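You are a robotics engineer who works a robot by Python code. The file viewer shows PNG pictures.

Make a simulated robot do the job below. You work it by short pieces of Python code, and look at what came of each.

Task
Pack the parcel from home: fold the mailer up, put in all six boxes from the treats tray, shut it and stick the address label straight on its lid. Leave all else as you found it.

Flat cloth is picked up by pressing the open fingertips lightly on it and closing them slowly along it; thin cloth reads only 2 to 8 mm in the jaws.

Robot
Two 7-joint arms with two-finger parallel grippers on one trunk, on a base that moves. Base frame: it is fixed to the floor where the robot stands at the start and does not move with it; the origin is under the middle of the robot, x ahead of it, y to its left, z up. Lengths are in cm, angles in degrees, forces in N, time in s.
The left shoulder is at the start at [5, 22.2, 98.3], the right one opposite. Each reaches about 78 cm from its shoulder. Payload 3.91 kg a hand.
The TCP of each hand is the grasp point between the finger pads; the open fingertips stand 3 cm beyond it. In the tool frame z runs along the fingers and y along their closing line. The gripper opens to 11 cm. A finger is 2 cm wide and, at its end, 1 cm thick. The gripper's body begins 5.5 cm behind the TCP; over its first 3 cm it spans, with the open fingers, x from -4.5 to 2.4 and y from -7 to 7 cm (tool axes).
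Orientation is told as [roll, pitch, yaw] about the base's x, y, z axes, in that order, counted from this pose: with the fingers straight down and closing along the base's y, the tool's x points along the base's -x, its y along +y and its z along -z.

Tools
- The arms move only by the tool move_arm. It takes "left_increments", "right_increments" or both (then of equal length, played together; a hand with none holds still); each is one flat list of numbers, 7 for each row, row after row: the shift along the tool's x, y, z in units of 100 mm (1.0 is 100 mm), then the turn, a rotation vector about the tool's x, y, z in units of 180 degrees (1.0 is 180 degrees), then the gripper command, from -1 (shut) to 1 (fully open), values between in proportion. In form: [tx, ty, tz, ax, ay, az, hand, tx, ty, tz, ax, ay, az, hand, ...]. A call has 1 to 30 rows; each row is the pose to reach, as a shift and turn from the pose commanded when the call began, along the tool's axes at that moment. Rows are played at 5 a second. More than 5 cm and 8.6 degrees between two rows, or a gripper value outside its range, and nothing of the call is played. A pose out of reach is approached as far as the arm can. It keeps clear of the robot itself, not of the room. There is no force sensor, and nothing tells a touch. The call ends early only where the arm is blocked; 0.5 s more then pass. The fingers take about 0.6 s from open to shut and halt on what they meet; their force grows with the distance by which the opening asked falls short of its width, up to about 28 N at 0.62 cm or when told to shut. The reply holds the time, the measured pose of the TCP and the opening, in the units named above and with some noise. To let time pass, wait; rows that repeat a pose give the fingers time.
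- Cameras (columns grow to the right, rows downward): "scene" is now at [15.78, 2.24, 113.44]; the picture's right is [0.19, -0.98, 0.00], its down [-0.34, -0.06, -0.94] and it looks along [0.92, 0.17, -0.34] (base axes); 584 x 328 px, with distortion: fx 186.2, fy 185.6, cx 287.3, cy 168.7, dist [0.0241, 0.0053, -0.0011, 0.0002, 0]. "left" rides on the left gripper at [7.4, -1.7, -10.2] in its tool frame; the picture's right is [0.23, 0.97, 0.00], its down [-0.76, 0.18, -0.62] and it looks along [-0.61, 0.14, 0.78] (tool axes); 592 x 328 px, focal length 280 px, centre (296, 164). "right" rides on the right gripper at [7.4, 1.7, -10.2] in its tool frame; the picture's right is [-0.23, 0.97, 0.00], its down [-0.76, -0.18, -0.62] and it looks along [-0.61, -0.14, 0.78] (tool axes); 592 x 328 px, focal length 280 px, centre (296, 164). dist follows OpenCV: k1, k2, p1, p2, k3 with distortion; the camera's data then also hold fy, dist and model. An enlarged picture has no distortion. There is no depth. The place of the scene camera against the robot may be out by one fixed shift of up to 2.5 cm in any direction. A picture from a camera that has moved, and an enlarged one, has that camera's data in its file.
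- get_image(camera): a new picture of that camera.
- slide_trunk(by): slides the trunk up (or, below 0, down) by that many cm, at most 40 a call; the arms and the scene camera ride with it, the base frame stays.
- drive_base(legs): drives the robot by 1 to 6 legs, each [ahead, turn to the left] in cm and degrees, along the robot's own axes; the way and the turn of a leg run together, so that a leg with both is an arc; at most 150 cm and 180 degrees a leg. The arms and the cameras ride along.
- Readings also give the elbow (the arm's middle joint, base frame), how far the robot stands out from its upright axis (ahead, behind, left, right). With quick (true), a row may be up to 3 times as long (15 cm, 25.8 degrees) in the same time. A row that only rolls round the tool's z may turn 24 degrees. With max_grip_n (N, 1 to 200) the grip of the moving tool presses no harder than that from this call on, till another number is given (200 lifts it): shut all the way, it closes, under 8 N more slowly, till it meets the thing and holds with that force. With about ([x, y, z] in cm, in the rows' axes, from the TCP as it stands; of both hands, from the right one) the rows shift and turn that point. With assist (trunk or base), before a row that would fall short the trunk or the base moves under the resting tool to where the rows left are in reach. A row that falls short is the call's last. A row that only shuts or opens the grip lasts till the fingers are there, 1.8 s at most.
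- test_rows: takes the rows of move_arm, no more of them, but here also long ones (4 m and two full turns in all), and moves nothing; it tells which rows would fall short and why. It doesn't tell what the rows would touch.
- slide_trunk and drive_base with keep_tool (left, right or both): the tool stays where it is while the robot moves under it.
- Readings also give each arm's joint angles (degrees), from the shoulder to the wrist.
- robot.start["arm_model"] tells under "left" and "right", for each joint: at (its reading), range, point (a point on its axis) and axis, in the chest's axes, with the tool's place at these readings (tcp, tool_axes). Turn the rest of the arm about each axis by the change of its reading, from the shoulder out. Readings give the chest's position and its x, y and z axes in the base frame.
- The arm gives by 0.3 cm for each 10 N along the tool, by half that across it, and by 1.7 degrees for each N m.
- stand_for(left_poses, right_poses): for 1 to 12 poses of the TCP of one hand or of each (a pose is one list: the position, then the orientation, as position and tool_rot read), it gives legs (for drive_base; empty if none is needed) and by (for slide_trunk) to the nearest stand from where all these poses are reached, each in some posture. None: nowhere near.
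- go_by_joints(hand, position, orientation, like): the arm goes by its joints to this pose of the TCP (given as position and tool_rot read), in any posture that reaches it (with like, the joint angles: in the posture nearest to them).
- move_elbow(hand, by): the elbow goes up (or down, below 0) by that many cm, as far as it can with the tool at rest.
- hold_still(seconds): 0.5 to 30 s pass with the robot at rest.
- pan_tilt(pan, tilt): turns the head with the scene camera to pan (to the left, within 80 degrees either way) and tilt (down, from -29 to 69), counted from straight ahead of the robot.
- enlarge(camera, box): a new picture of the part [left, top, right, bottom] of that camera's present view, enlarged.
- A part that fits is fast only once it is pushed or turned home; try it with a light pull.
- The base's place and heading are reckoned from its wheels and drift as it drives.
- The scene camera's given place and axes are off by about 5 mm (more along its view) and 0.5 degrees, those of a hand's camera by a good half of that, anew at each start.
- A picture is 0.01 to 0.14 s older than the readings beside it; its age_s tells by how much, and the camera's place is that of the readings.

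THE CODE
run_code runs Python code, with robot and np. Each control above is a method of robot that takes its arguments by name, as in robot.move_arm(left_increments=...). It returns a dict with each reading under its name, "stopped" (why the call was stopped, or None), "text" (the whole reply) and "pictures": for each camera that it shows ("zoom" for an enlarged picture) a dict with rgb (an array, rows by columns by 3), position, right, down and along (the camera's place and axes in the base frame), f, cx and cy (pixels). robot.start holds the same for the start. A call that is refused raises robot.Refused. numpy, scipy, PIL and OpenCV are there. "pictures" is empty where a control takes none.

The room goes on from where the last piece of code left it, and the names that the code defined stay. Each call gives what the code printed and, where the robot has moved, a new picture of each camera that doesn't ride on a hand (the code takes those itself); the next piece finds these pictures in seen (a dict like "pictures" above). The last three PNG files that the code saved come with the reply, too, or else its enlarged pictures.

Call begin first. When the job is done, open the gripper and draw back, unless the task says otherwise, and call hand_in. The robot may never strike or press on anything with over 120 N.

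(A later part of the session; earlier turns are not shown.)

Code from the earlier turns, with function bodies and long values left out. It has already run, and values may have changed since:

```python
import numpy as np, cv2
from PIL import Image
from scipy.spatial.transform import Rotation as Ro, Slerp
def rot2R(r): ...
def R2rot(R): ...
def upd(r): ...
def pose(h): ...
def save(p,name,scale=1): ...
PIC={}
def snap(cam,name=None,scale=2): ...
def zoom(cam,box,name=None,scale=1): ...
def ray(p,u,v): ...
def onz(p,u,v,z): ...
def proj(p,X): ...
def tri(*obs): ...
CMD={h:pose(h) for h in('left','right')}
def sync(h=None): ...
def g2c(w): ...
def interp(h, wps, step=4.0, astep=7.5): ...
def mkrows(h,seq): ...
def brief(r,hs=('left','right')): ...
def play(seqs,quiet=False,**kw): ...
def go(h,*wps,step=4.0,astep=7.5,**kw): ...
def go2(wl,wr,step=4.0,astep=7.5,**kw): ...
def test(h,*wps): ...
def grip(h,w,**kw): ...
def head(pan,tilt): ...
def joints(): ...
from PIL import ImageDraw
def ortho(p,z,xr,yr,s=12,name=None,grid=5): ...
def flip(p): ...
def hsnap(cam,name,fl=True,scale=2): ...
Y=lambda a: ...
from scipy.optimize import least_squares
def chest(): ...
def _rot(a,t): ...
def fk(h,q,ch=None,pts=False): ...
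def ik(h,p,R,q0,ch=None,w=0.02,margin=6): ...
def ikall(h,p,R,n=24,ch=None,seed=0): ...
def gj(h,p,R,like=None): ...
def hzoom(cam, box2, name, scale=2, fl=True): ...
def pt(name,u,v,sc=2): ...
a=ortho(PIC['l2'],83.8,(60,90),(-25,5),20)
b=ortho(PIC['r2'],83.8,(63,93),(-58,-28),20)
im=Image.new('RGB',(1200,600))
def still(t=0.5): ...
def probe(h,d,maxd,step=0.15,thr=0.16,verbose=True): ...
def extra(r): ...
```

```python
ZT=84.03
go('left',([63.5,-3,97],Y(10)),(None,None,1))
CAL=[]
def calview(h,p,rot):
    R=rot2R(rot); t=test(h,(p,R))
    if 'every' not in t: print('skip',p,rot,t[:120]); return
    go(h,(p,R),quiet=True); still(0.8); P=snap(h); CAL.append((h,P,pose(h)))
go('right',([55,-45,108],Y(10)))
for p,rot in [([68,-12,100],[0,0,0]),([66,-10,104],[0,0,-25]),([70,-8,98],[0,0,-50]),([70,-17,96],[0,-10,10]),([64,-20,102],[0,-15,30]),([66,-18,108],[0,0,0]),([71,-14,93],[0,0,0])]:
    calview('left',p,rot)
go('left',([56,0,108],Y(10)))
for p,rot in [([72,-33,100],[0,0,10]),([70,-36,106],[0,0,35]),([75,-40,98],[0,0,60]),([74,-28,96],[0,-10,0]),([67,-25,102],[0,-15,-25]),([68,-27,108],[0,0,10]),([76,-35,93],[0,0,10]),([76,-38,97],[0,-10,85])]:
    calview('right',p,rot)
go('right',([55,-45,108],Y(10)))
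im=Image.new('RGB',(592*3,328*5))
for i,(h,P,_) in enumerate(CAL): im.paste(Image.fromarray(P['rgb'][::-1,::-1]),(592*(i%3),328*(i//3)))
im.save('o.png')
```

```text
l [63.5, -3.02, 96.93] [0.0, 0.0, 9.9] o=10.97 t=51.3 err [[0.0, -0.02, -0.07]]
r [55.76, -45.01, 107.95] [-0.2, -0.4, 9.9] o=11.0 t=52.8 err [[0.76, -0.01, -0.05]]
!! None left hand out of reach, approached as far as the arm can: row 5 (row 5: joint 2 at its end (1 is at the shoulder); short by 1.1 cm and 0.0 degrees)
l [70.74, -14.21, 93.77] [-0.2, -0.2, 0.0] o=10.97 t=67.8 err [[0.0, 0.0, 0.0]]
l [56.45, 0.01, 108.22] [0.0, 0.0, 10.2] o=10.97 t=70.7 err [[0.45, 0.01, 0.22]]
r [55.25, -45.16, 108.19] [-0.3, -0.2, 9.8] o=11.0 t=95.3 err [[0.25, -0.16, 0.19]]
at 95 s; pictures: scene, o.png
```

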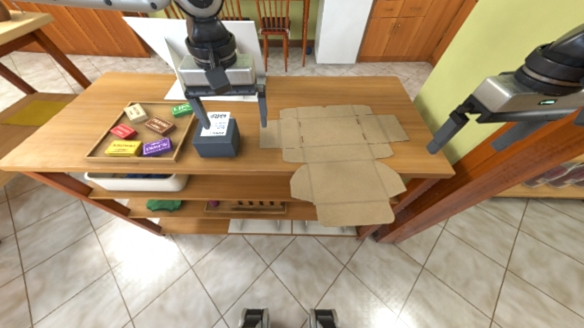

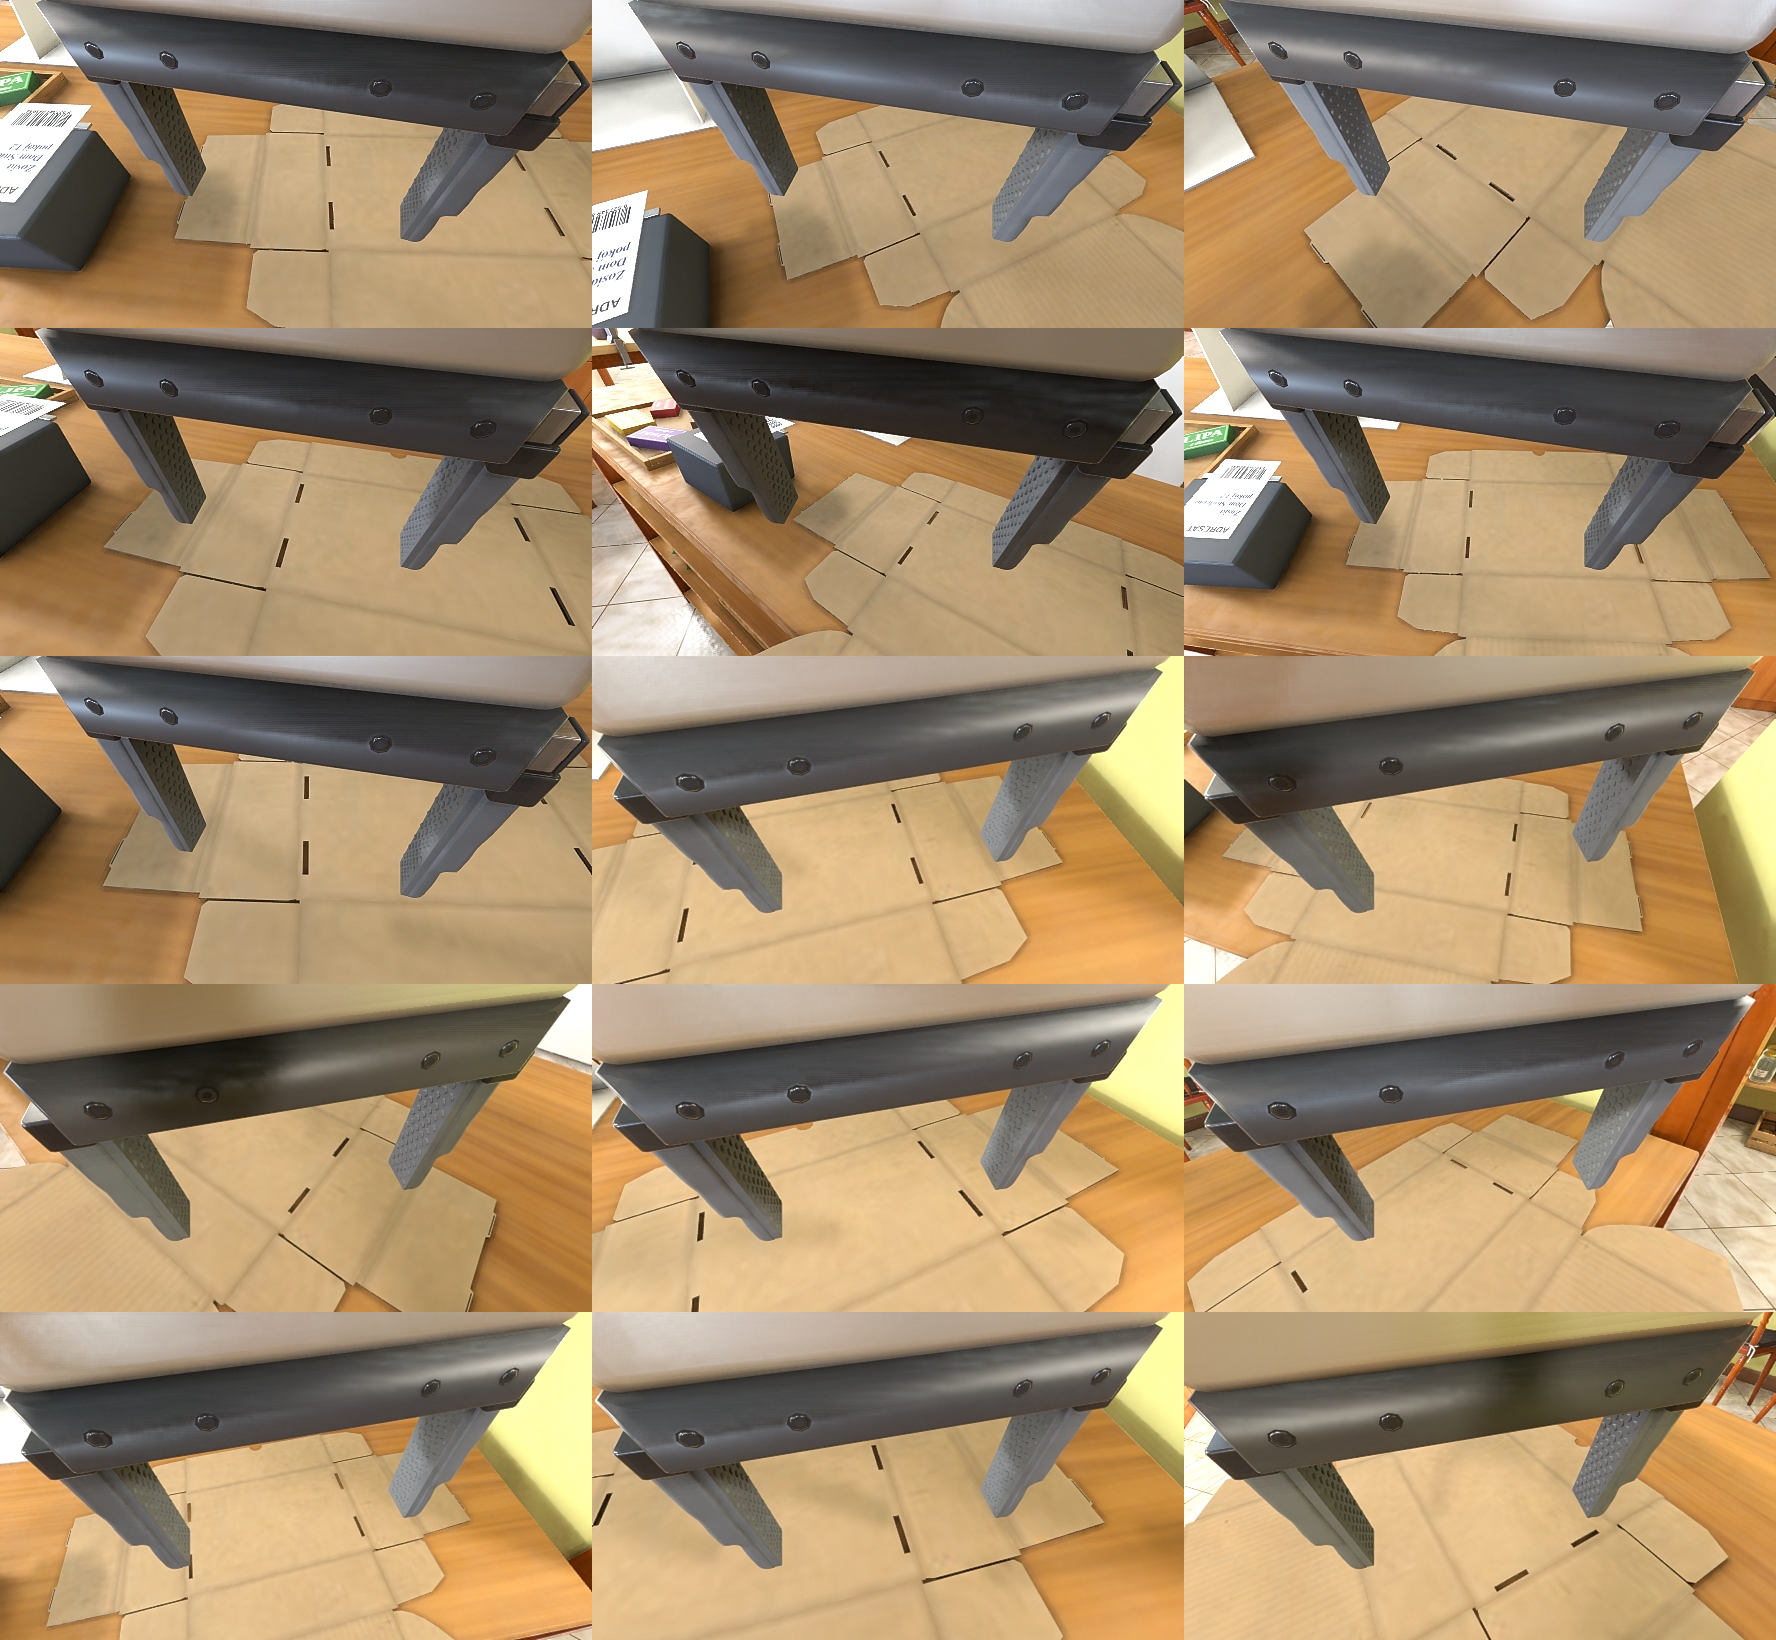

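```python
SC=[]
for pan,tilt in[(0,55),(-25,40),(15,35),(-10,65),(-8,48)]:
    head(pan,tilt); still(0.5); P=snap('scene'); c=proj(P,[80,-25,84.2])[0]
    SC.append(zoom('scene',[int(c[0]-55),int(c[1]-31),int(c[0]+55),int(c[1]+31)]))
SL=np.array([[74.8,-14.2,84.2],[82.8,-12.7,84.2],[78.7,-36.3,84.2],[86.7,-34.7,84.2]])
def blob(P,X,win=16):
    u,v=proj(P,X)[0];H,W=P['rgb'].shape[:2]
    sc=P['f']/np.linalg.norm(X-P['position']); w=int(sc*2.9)
    if not(w*.6<u<W-w*.6 and w*.6<v<H-w*.6): return None
    x0,y0=max(0,int(u)-w),max(0,int(v)-w);sub=P['rgb'][y0:int(v)+w,x0:int(u)+w].astype(float)
    g=sub[...,0];m=np.median(g);d=(g<m*0.72).astype('u1')
    n,lab,st,cen=cv2.connectedComponentsWithStats(d)
    best=None
    for i in range(1,n):
        x,y,ww,hh,a=st[i]
        if x==0 or y==0 or x+ww==g.shape[1] or y+hh==g.shape[0] or a<0.4*sc*sc or a>2.0*sc*sc: continue
        c=cen[i]+[x0,y0]
        if np.linalg.norm(c-[u,v])<1.8*sc: best=c
    return best
OBS=[]
for h,P,_ in CAL+[('scene',P,None) for P in SC]:
    for j in range(4):
        c=blob(P,SL[j])
        if c is not None: OBS.append((h,P,j,c))
print(len(OBS),[sum(o[0]==h for o in OBS) for h in('left','right','scene')])
def corr(P,x):
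    Rc=np.array([P['right'],P['down'],P['along']],float).T
    Q=dict(P);Q['position']=np.array(P['position'])+Rc@x[:3]
    Rn=Rc@Ro.from_rotvec(np.radians(x[3:6])).as_matrix()
    Q['right'],Q['down'],Q['along']=Rn.T; return Q
IDX={'left':0,'right':6,'scene':12}
def res(x):
    S=np.c_[x[18:26].reshape(4,2),np.full(4,x[26])];o=[]
    for h,P,j,c in OBS:
        o+=list((proj(corr(P,x[IDX[h]:IDX[h]+6]),S[j])[0]-c)/(P['f']/280))
    o+=list(x[0:3]/0.3*.5)+list(x[3:6]/0.3*.5)+list(x[6:9]/0.3*.5)+list(x[9:12]/0.3*.5)+list(x[12:15]/1.5*.5)+list(x[15:18]/.5*.5)
    return np.array(o)
x0=np.r_[np.zeros(18),SL[:,:2].ravel(),84.2]
s=least_squares(res,x0,loss='soft_l1');x=s.x
print(np.std(res(x0)[:-18]),np.std(s.fun[:-18]));print(x[:18].reshape(3,6),x[18:]);print(s.fun[:-18].reshape(-1,2).T)
```

```text
[0.1, 55.0] 
[-25.0, 39.9] 
[14.9, 35.1] 
[-9.9, 64.9] 
[-7.9, 48.0] 
53 [15, 19, 19]
2.352760792451667 0.4020199224506119
[[-0.16 -0.17 -0.14  0.16  0.11  0.24]
 [-0.02  0.37  0.49  0.26  0.34  0.09]
 [ 0.16 -0.8  -0.61  0.08 -0.71 -0.23]] [ 74.71 -14.3   82.53 -12.76  78.94 -36.19  86.73 -34.64  84.31]
[[ 0.32  0.37  0.22  0.36 -0.32  0.   -0.9  -0.41 -0.26  0.18  0.13 -0.06
   0.02  0.18  0.18  0.48  0.42 -0.28 -0.24 -0.09  0.17  0.4  -0.39 -0.23
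  -0.38 -0.37 -0.46  0.72  0.87  0.51 -0.24 -0.07 -0.03 -0.04  0.26  0.31
   0.39  0.42 -0.42 -0.26 -0.62 -0.4   0.12  0.26 -0.18 -0.18 -0.17  0.16
   0.18 -0.05  0.06 -0.05  0.04]
 [-0.63 -1.13 -0.4  -0.27  0.21  0.35  0.9   0.77  0.13 -0.24 -0.18  0.64
   0.32 -0.43 -0.15 -0.24 -0.06 -0.49  0.3   0.    0.79  0.83  0.59 -0.6
  -0.33  0.09 -0.12 -1.05  0.61 -0.21  0.17  0.74 -0.72 -0.4  -0.02  0.03
   0.08 -0.01 -0.06  0.08  0.23  0.32 -0.73 -0.51 -0.29  0.32  0.21  0.1
  -0.01 -0.06 -0.02  0.11  0.13]]
at 104 s; pictures: scene, 151_zoom.png, 155_zoom.png, 159_zoom.png
```

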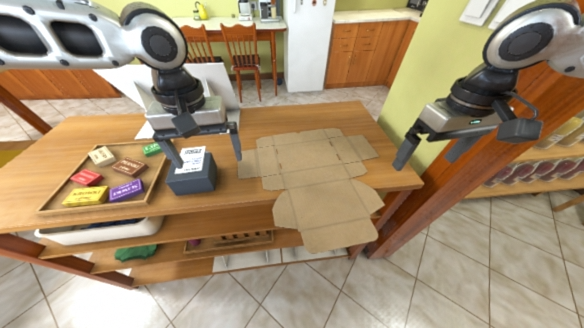

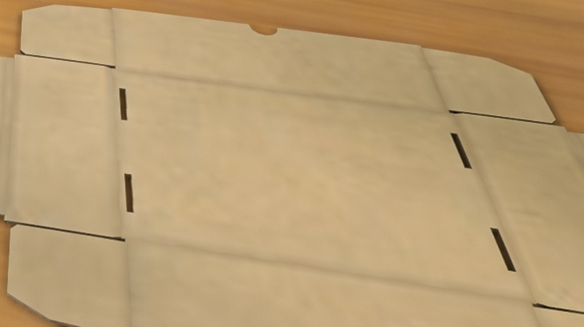

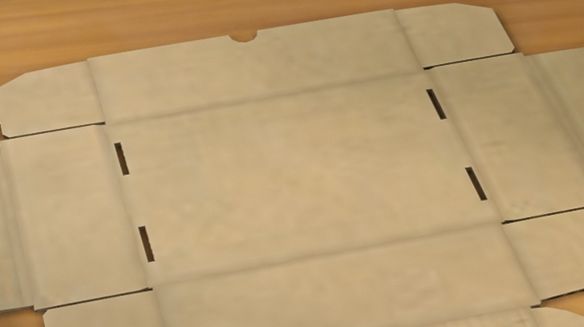

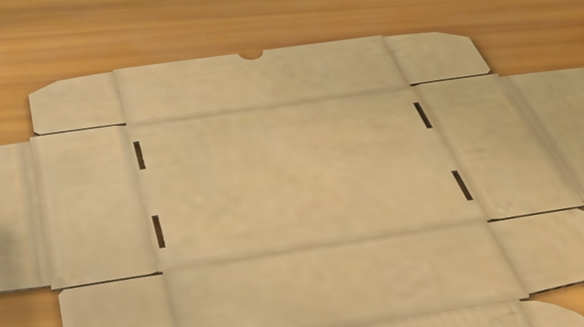

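```python
CX={h:x[IDX[h]:IDX[h]+6].copy() for h in IDX}
def snap(cam,name=None,scale=2):
    r=robot.get_image(camera=cam); upd(r); p=corr(r['pictures'][cam],CX[cam])
    if name: PIC[name]=p; save(p,name+'.png',scale)
    return p
def zoom(cam,box,name=None,scale=2):
    r=robot.enlarge(camera=cam,box=[int(b) for b in box]); p=corr(r['pictures']['zoom'],CX[cam])
    if name: PIC[name]=p; save(p,name+'.png',scale)
    return p
class Fr:
    def __init__(s,o,ang): s.o=np.array(o,float); s.ang=ang; s.R=Ro.from_euler('z',ang,degrees=True).as_matrix()
    def __call__(s,*v): return s.o+s.R@np.array(v[0] if len(v)==1 else v,float)
    def inv(s,X): return s.R.T@(np.array(X,float)-s.o)
    def cam(s,p):
        q=dict(p);q['position']=s.inv(p['position'])
        for k in('right','down','along'): q[k]=s.R.T@np.array(p[k])
        return q
    def __repr__(s): return f'Fr({s.o},{s.ang:.2f})'
M=Fr([80.73,-24.47,ZT],11.0)
def look(X,half,name,scale=2):
    P=snap('scene'); c=proj(P,X)[0]; w=half*P['f']/((np.array(X)-P['position'])@P['along']); hh=w*328/584
    w=min(w,290);hh=min(hh,162)
    cx=np.clip(c[0],w,584-w);cy=np.clip(c[1],hh,328-hh)
    return zoom('scene',[cx-w,cy-hh,cx+w,cy+hh],name,scale)
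z=look(M(-9,0,0),36,'z')
ortho(M.cam(z),0.25,(-40,18),(-30,30),19,'o',2)
```

```text
at 104 s; pictures: z.png, o.png
```

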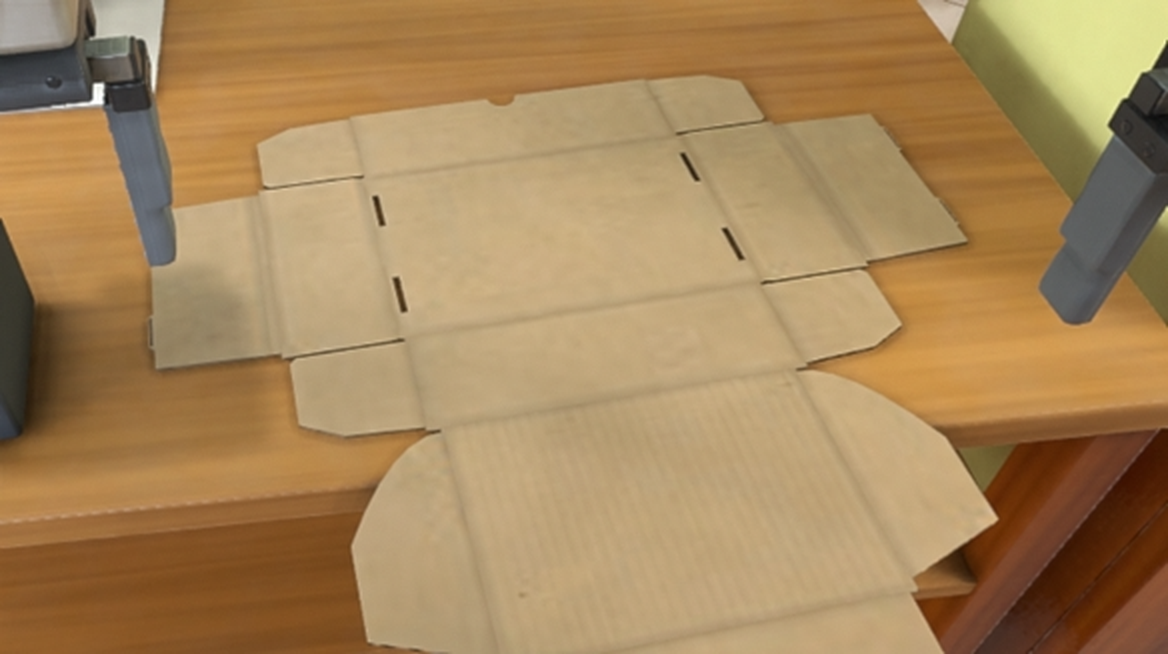

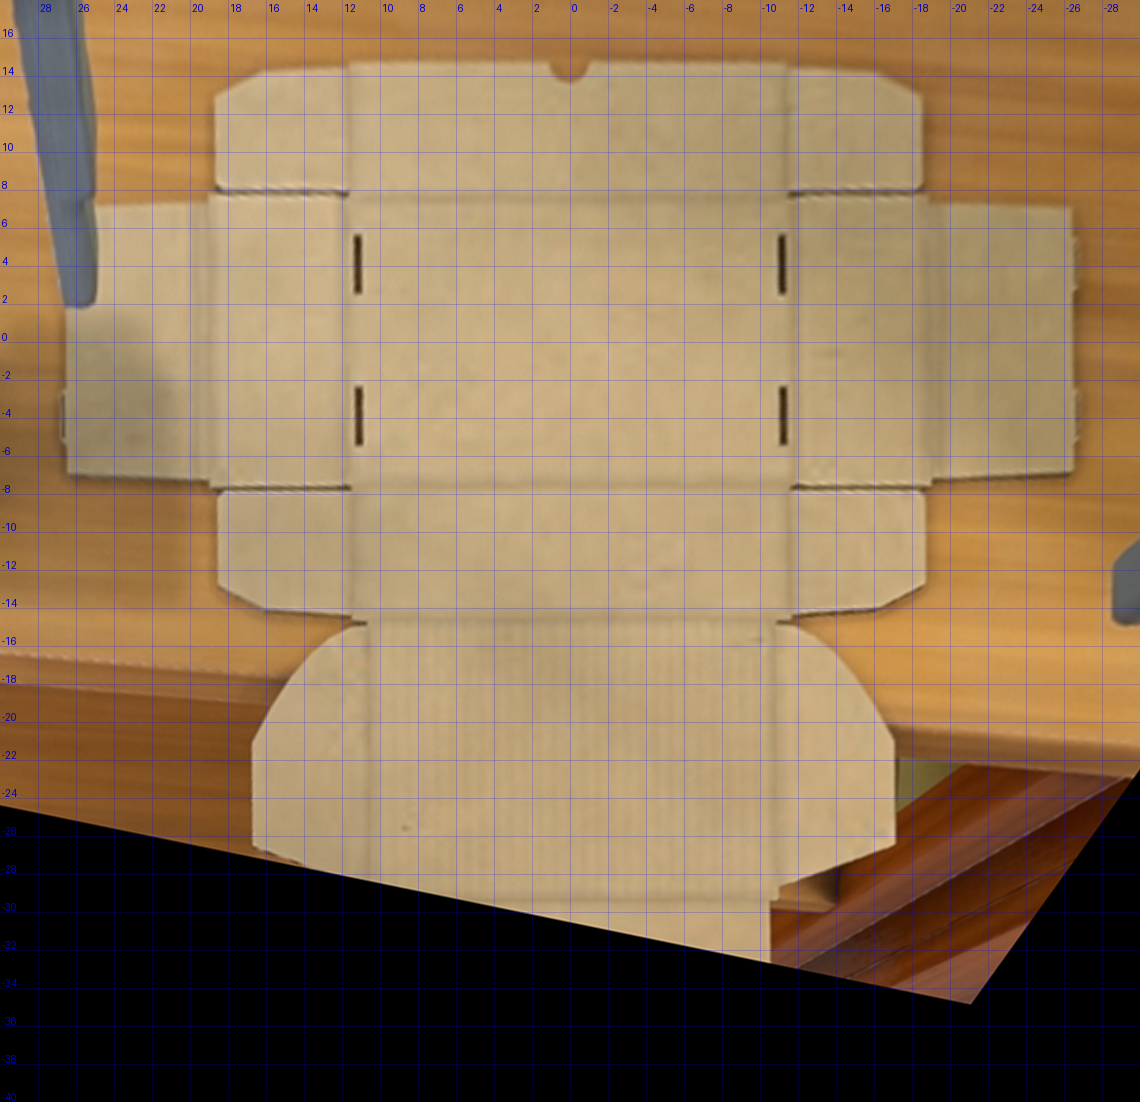

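```python
CP=[corr(P,CX[h]) for h,P,_ in CAL]
def corner(P,X,w=4):
    u=proj(P,X)[0];H,W=P['rgb'].shape[:2]
    if not(12<u[0]<W-12 and 12<u[1]<H-12): return None
    return u
def crops(views,X,name,half=14,sc=7):
    ims=[]
    for i,P in views:
        u=corner(P,X)
        if u is None: continue
        x0,y0=int(u[0])-half,int(u[1])-half
        im=Image.fromarray(P['rgb']).crop((x0,y0,x0+2*half,y0+2*half)).resize((2*half*sc,2*half*sc),Image.BICUBIC)
        d=ImageDraw.Draw(im)
        for dz in (-0.5,0,0.5,1.0):
            q=(proj(P,np.array(X)+[0,0,dz])[0]-[x0,y0]+.5)*sc; d.ellipse([q[0]-2,q[1]-2,q[0]+2,q[1]+2],fill='red' if dz==0 else 'blue')
        d.text((2,2),str(i),fill='white');ims.append(im)
    return ims
rows=[crops([(i,CP[i]) for i in(0,1,3,4,5,6)],M(-7.0,26.3,0.9),'a'),crops([(i,CP[i]) for i in(7,8,10,12,13,5)],M(-7.0,-26.3,0.7),'a'),crops([(i,CP[i]) for i in(0,1,3,4,5,6)],M(-12.7,18.6,0.7),'a'),crops([(i,CP[i]) for i in(0,1,3,4,5,10)],M(12.8,18.6,0.7),'a')]
im=Image.new('RGB',(196*6,196*len(rows)))
for j,r_ in enumerate(rows):
    for i,a in enumerate(r_): im.paste(a,(196*i,196*j))
im.save('o.png')
```

```text
at 104 s; pictures: o.png
```

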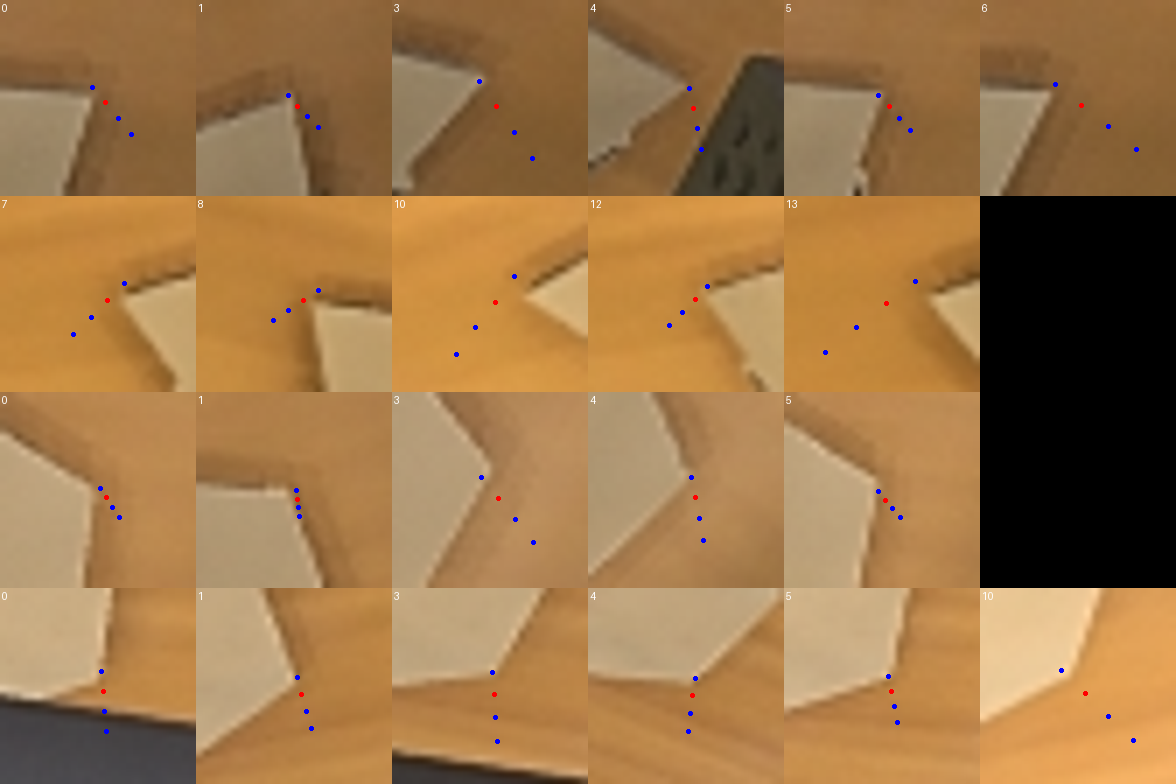

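```python
def toolview(P,h,plane,name=None,s=24):
    p,R=pose(h)
    # frame whose z is the plane normal; picture up = -tool z
    if plane=='yz': A=np.c_[-R[:,2],R[:,1],R[:,0]]
    else: A=np.c_[-R[:,2],R[:,0],-R[:,1]]
    q=dict(P);q['position']=A.T@(P['position']-p)
    for k in('right','down','along'): q[k]=A.T@P[k]
    return ortho(q,0,(-4,24),(-12,12),s,name,2)
head(0,20)
cam=snap('scene')['position']
p=np.array([62,-8,113.]); d=p-cam; az=np.degrees(np.arctan2(d[1],d[0]))
go('left',(p,rot2R([0,-10,az]),g2c(3)));still()
z=look(pose('left')[0]+[0,0,9],28,'z');a=toolview(z,'left','yz')
R=CMD['left'][1]@Ro.from_euler('z',90,degrees=True).as_matrix()
go('left',(p,R));still()
z=look(pose('left')[0]+[0,0,9],28,'z1');b=toolview(z,'left','xz')
im=Image.new('RGB',(a.width*2,a.height));im.paste(a,(0,0));im.paste(b,(a.width,0));im.save('o.png')
```

```text
[-0.1, 20.1] 
l [62.07, -8.34, 113.23] [0.3, -9.6, 12.8] o=3.0 t=106.5 err [[0.07, -0.34, 0.23]]
l [61.88, -8.05, 113.22] [10.1, 0.3, -77.5] o=3.0 t=109.7 err [[-0.12, -0.05, 0.22]]
at 110 s; pictures: scene, z.png, z1.png, o.png
```

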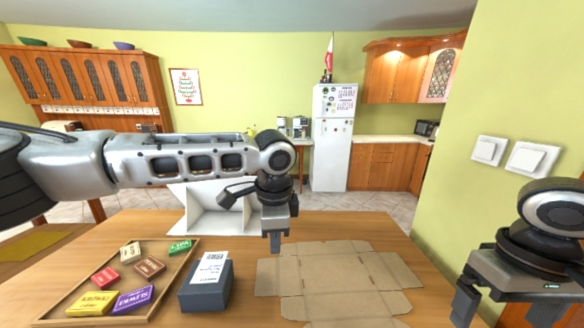

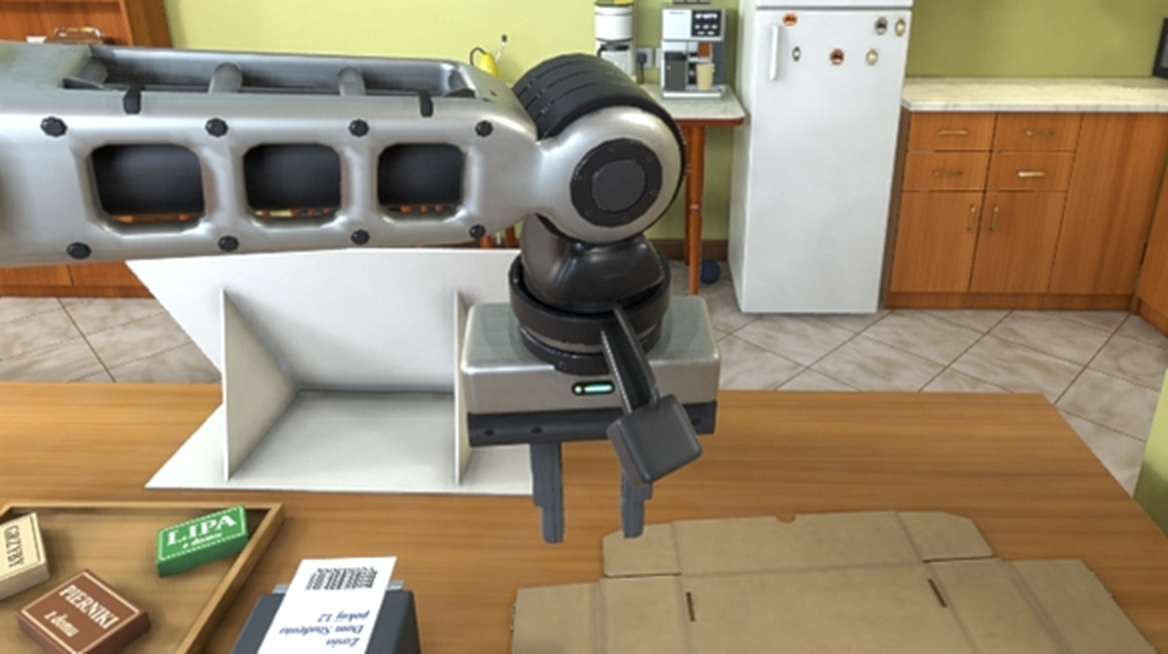

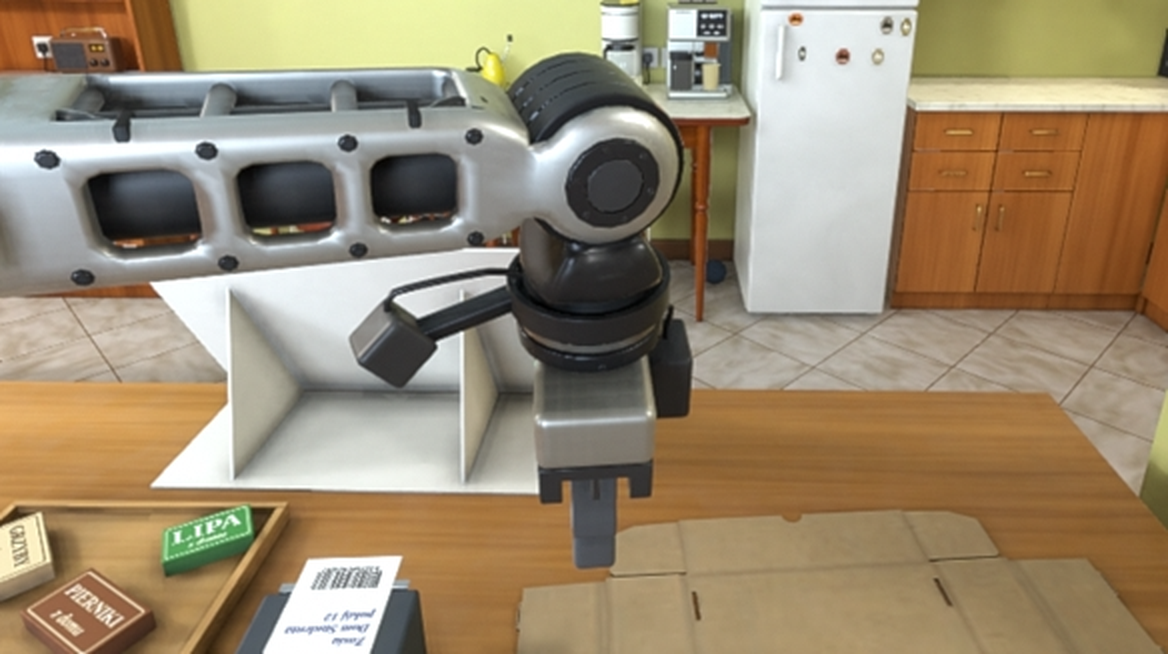

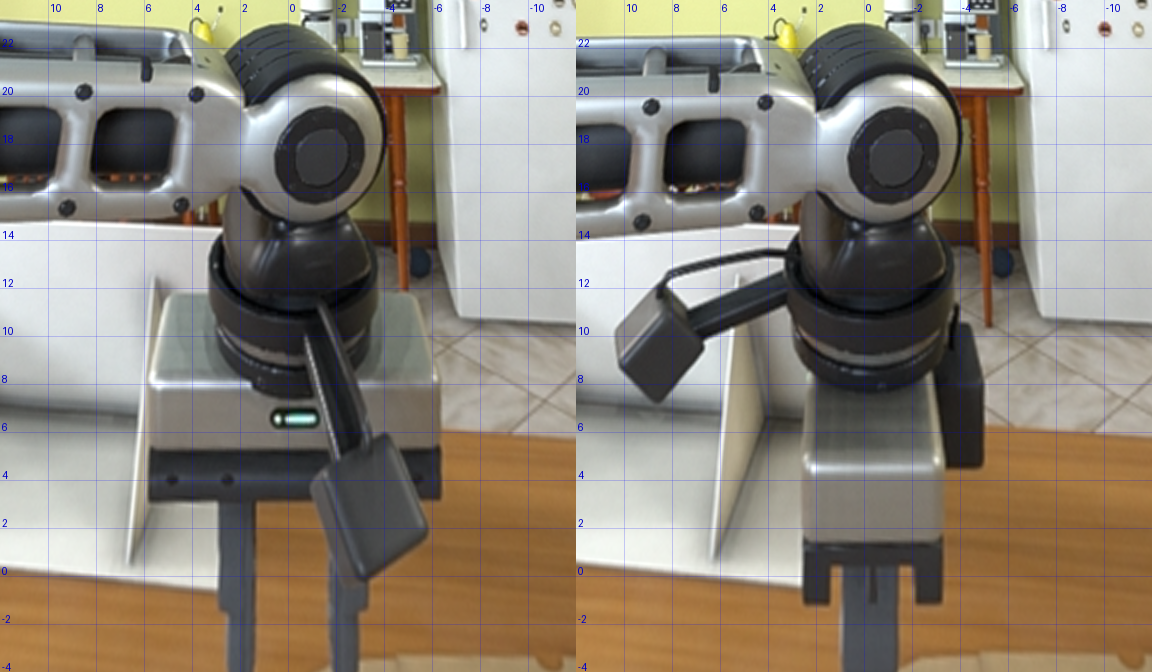

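```python
def ori(F,z,x):
    z=np.array(z,float);z/=np.linalg.norm(z);x=np.array(x,float);x-=z*(x@z);x/=np.linalg.norm(x)
    return F.R@np.c_[x,np.cross(z,x),z]
def tcp(P,R,off): return np.array(P,float)-R@np.array(off,float)
def cs(d): return np.cos(np.radians(d)),np.sin(np.radians(d))
head(-8,55)
Rl=ori(M,[0,-1,-1],[0,-1,1]); Rr=ori(M,[0,0,-1],[-1,0,0])
offC=[1,0,3]
pl0=tcp(M(-24,23,9),Rl,offC)
print(test('left',(pl0,Rl),(tcp(M(-24,14.8,-2.8),Rl,offC),Rl),(tcp(M(-24,8,3),Rl,offC),Rl)))
print(test('right',(M(-17.3,-5,8),Rr),(M(-17.3,-5,3),Rr)))
print(pl0,R2rot(Rl))
```

```text
[-7.9, 54.9] 
every row is in reach
every row is in reach
[52.24 -3.7  94.44] [  0.  45. 101.]
at 112 s; pictures: scene
```

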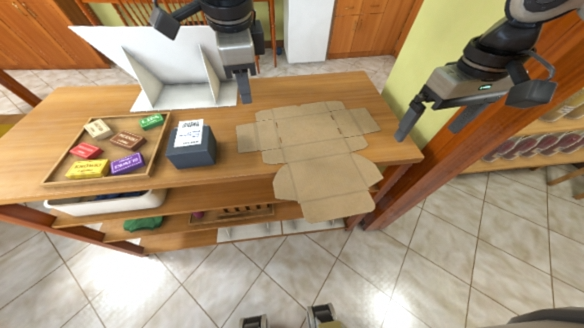

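```python
go('left',([55,-4,108],Y(10),-1),([53,-4,102],Y(101)),(pl0,Rl))
go('right',(M(-17.3,-5,12),Rr,-1),(M(-17.3,-5,4),Rr),step=3);still()
go('right',(M(-17.3,-5,3.05),Rr,None,4));still(); print(M.inv(pose('right')[0]))
go('left',(tcp(M(-24,19,1.4),Rl,offC),Rl),(tcp(M(-24,14.8,-2.8),Rl,offC),Rl),step=1.5);still()
look(M(-22,6,3),22,'z');hsnap('left','l',False);joints()
```

```text
l [52.2, -3.72, 94.79] [0.4, 44.6, 101.1] o=0.0 t=118.8 err [[-0.04, -0.02, 0.35]]
r [64.73, -32.94, 88.0] [-0.2, 0.1, 10.9] o=0.0 t=121.4 err [[0.03, -0.26, -0.03]]
r [64.85, -32.72, 87.33] [-0.2, 0.1, 10.9] o=0.0 t=122.9 err [[0.15, -0.04, 0.25]]
[-17.16  -5.07   3.3 ]
l [53.69, -11.56, 82.83] [0.5, 44.6, 101.1] o=0.0 t=125.8 err [[-0.12, 0.18, 0.19]]
left [65.1, 30.7, -110.4, 89.3, 103.7, -19.2, 131.6] [38.54, 21.96, 111.96]
right [84.6, 36.6, -116.5, 82.2, 89.4, -60.2, 42.7] [48.5, -51.76, 120.81]
[14.11, -16.92, 6.7] [14.3, -16.91, 123.98] [53.2, 29.3, 42.9, 45.8] [-48.0, 0.3]
at 126 s; pictures: scene, z.png, l.png
```

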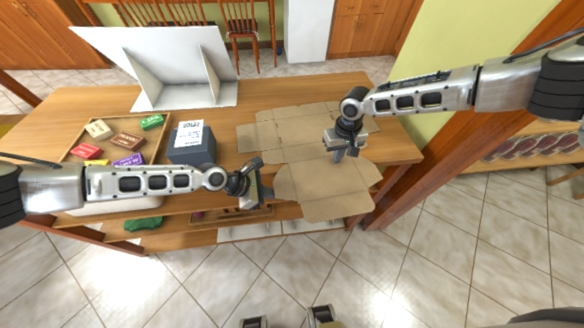

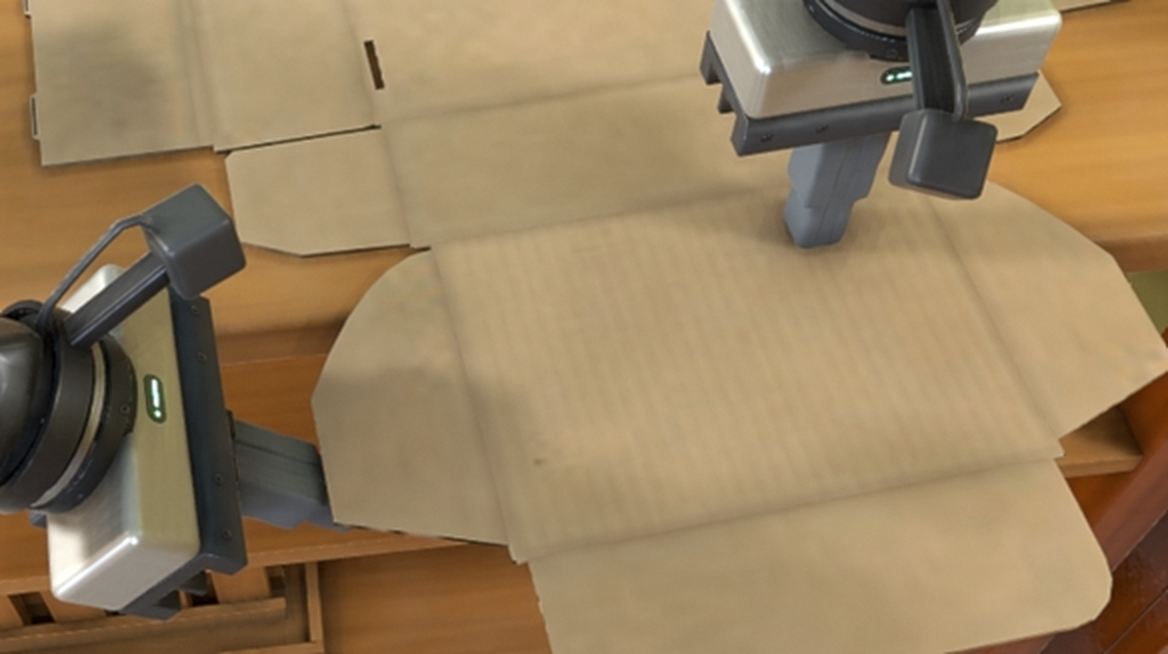

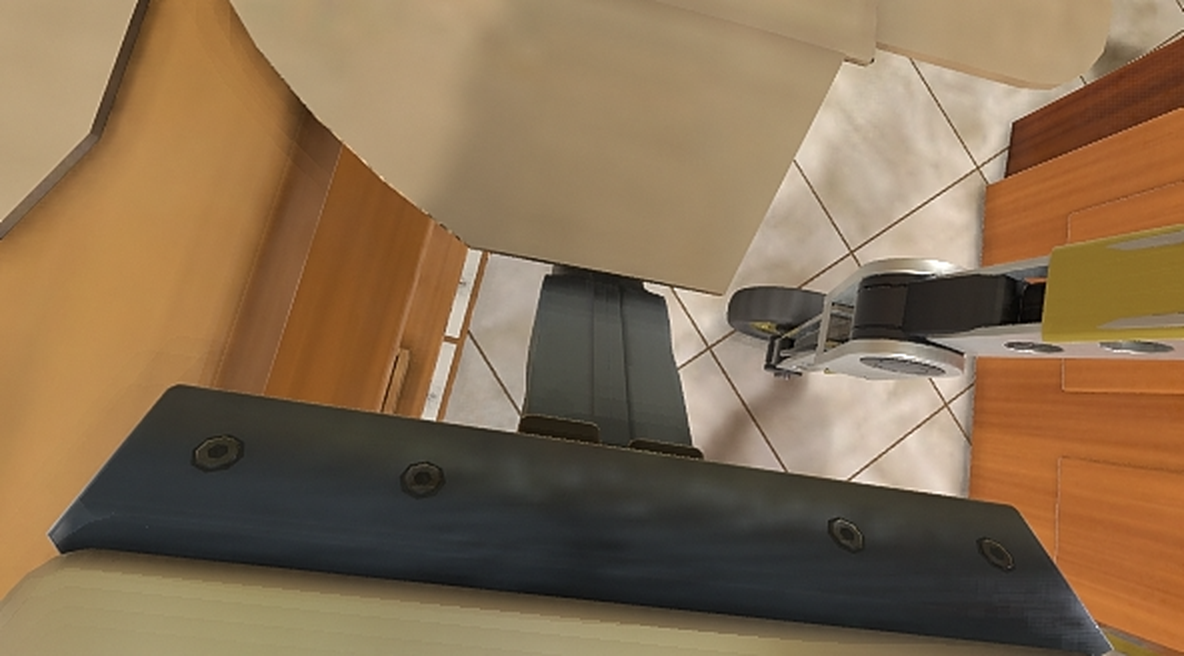

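```python
def dustL(th,r=4.2,a=-24): 
    c,s=cs(th); return tcp(M(a,10.8+r*c,0.1+r*s),Rl,offC)
go('left',*[(dustL(t),Rl) for t in range(0,91,10)],step=1.0);still()
look(M(-22,8,3),18,'z')
go('left',(tcp(M(-24,16.5,5),Rl,offC),Rl),step=1.0);still(1.5)
look(M(-22,8,3),18,'z1'); hsnap('left','l',False)
```

```text
l [54.35, -15.72, 89.95] [0.5, 44.4, 101.1] o=0.0 t=129.0 err [[-0.22, -0.05, 0.21]]
l [53.05, -10.0, 90.84] [0.4, 44.6, 101.3] o=0.0 t=131.1 err [[-0.43, 0.08, 0.4]]
at 133 s; pictures: scene, z.png, z1.png, l.png
```

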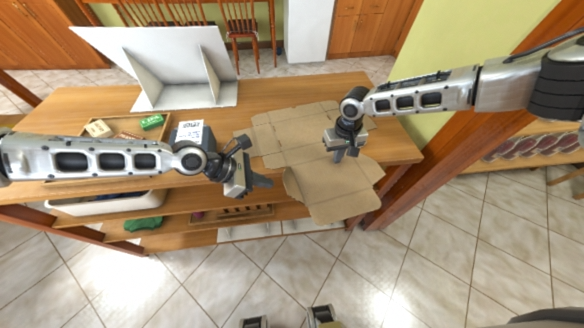

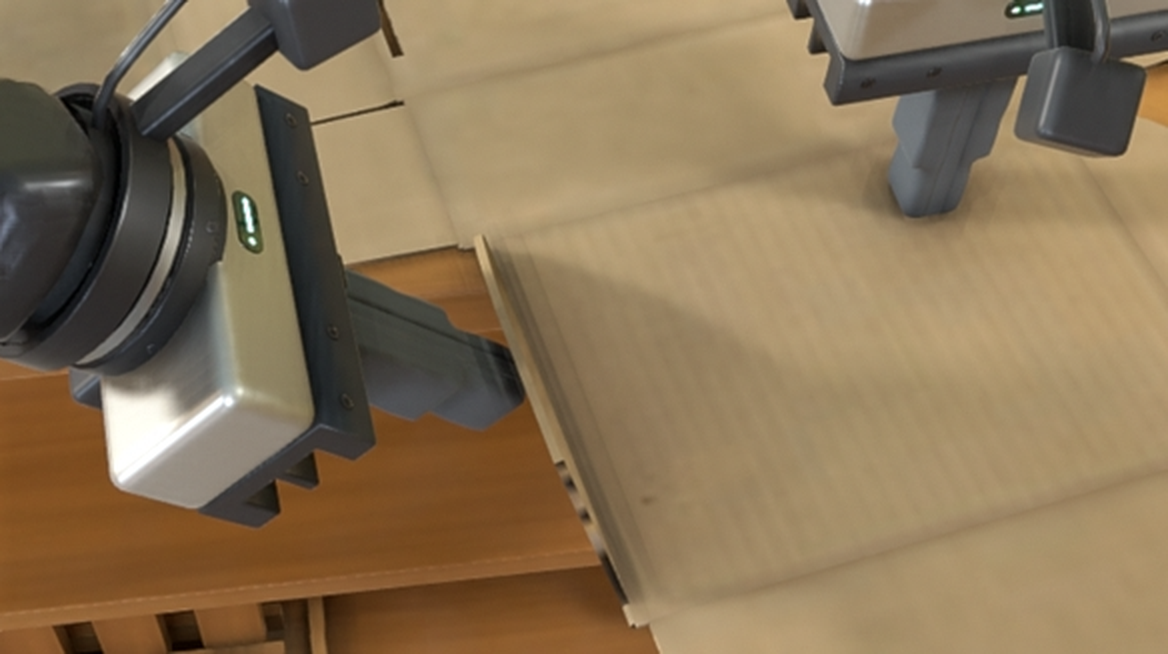

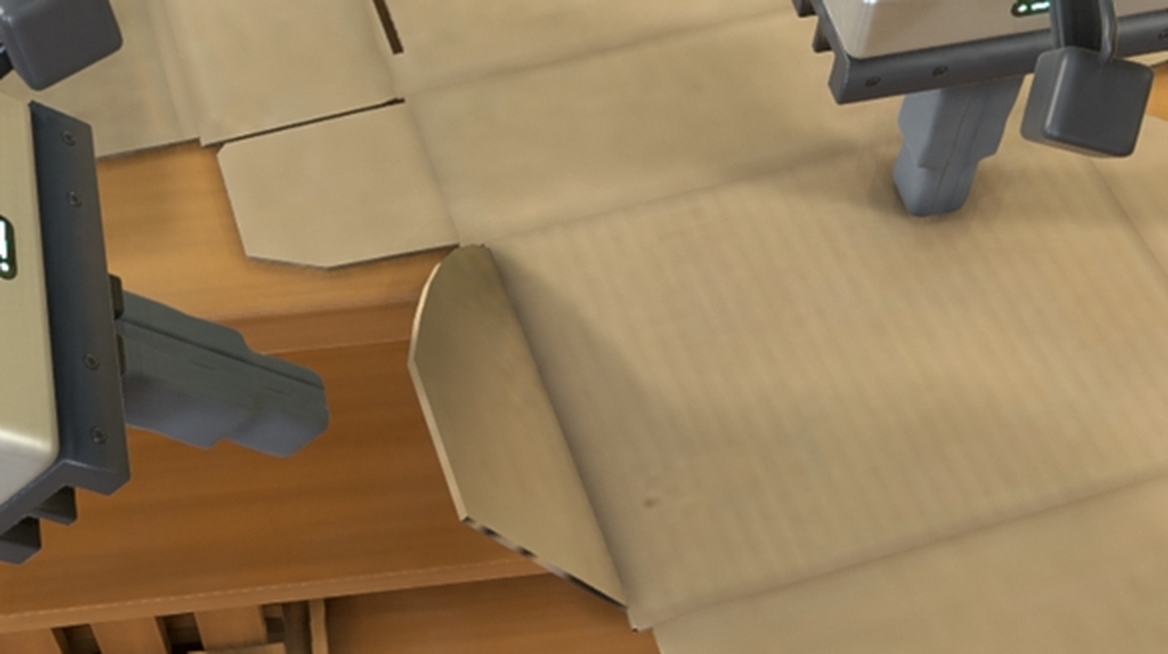

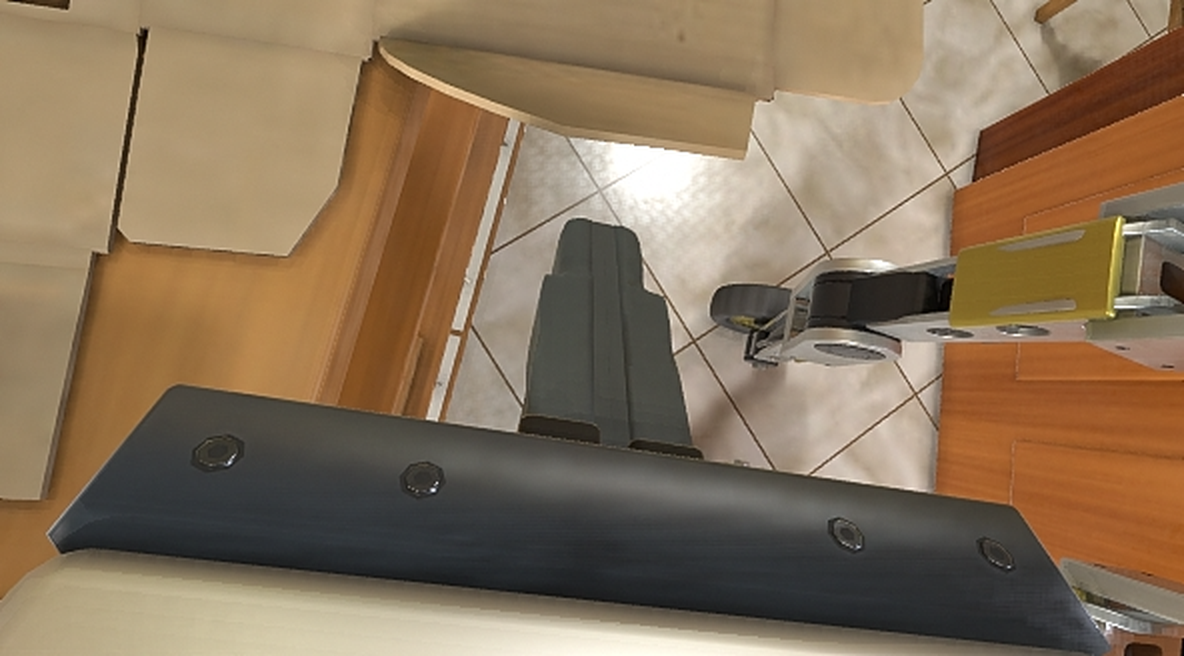

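```python
# panel: parent, hinge point (a,b), outward dir (a,b), polygon
def mir(poly): return [(a,-b) for a,b in poly]
earF=[(7.9,11.5),(7.9,18.2),(8.3,18.6),(12.8,18.6),(14.1,16.1),(14.4,11.5)]
earB=[(-a,b) for a,b in earF]
dust=[(-14.9,10.8),(-15.4,12.4),(-17,14.3),(-21.1,16.9),(-26.5,16.9),(-28.7,10.8)]
so=[(-7.55,11.8),(-7.55,19),(7.55,19),(7.55,11.8)];sp=[(-7.25,19),(-7.25,19.65),(7.25,19.65),(7.25,19)]
si=[(-7.25,19.65),(-7.0,26.3),(7.0,26.3),(7.25,19.65)]
PAN={'base':(None,None,None,[(-7.55,-11.8),(-7.55,11.8),(7.55,11.8),(7.55,-11.8)]),
'front':('base',(7.55,0),(1,0),[(7.55,-11.5),(7.55,11.5),(14.65,11.5),(14.65,-11.5)]),
'back':('base',(-7.55,0),(-1,0),[(-7.55,-11.5),(-7.55,11.5),(-14.65,11.5),(-14.65,-11.5)]),
'lid':('back',(-14.65,0),(-1,0),[(-14.65,-10.8),(-14.65,10.8),(-29.3,10.8),(-29.3,-10.8)]),
'tuck':('lid',(-29.3,0),(-1,0),[(-29.3,-10.5),(-29.3,10.5),(-33.8,10.5),(-35.2,9.9),(-35.8,8.5),(-35.8,-8.5),(-35.2,-9.9),(-33.8,-10.5)])}
for s_,sg in(('P',1),('N',-1)):
    f=(lambda p:p) if sg>0 else mir
    PAN['ef'+s_]=('front',(0,11.5*sg),(0,sg),f(earF));PAN['eb'+s_]=('back',(0,11.5*sg),(0,sg),f(earB))
    PAN['d'+s_]=('lid',(0,10.8*sg),(0,sg),f(dust));PAN['so'+s_]=('base',(0,11.8*sg),(0,sg),f(so))
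    PAN['sp'+s_]=('so'+s_,(0,19*sg),(0,sg),f(sp));PAN['si'+s_]=('sp'+s_,(0,19.65*sg),(0,sg),f(si))
ANG={k:0. for k in PAN}
HZ=0.13
def ptf(k,ang):
    par,hp,od,_=PAN[k]
    if par is None: return np.eye(3),np.zeros(3)
    Rp,tp=ptf(par,ang);ax=np.cross([od[0],od[1],0],[0,0,1.]);Ri=_rot(ax,np.radians(ang[k]));h=np.array([hp[0],hp[1],HZ])
    return Rp@Ri,Rp@(h-Ri@h)+tp
def mp(k,a,b,n=0.0,ang=None,F=None):
    R,t=ptf(k,ang or ANG);return (F or M)(R@np.array([a,b,HZ+n])+t)
def overlay(name,out=None,ang=None,F=None,sc=2,only=None):
    P=PIC[name];im=Image.fromarray(P['rgb']);im=im.resize((im.width*sc,im.height*sc),Image.LANCZOS);d=ImageDraw.Draw(im,'RGBA')
    for k,v in PAN.items():
        if only and k not in only: continue
        X=np.array([mp(k,a,b,0,ang,F) for a,b in v[3]])
        if np.min((X-P['position'])@P['along'])<1: continue
        u=(proj(P,X)+.5)*sc-.5;d.line([tuple(x) for x in u]+[tuple(u[0])],fill=(0,60,255,170),width=1)
    im.save((out or name+'_o')+'.png')
def fit(obs,free,posefree=True,apply=True):
    # obs: (picname,u,v,panel,a,b[,n])
    global M
    def un(x):
        F=Fr([x[0],x[1],ZT],x[2]) if posefree else M; an=dict(ANG); an.update(zip(free,x[3:])); return F,an
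    x0=np.r_[M.o[:2],M.ang,[ANG[k] for k in free]]
    def f(x):
        F,an=un(x);o=[]
        for ob in obs:
            P,u,v=pt(*ob[:3]);X=mp(ob[3],ob[4],ob[5],ob[6] if len(ob)>6 else 0,an,F)
            o+=list((proj(P,X)[0]-[u,v])*((X-P['position'])@P['along'])/P['f'])
        return np.r_[o,(x-x0)*1e-3]
    s=least_squares(f,x0);F,an=un(s.x)
    print(F,{k:round(float(an[k]),1) for k in free},'res cm',np.linalg.norm(s.fun[:2*len(obs)].reshape(-1,2),axis=1))
    if apply: M=F;ANG.update(an)
ANG['dP']=60
fit([('z1',398,101,'base',-7.55,11.6,.1),('z1',245,256,'ebP',-12.8,18.6),('z1',410,362,'dP',-21.1,16.9),('z1',463,519,'dP',-26.5,16.9),('z1',634,628,'lid',-29.3,10.8),
('l',745,158,'dP',-26.5,16.9),('l',292,256,'ebP',-12.8,18.6),('l',143,30,'base',-7.55,11.6,.1)],['dP','lid'])
overlay('z1')
```

```text
Fr([ 80.09 -23.33  84.03],17.16) {'dP': 43.4, 'lid': 0.7} res cm [0.08 0.29 0.29 0.19 0.08 0.4  0.16 0.37]
at 133 s; pictures: z1_o.png
```

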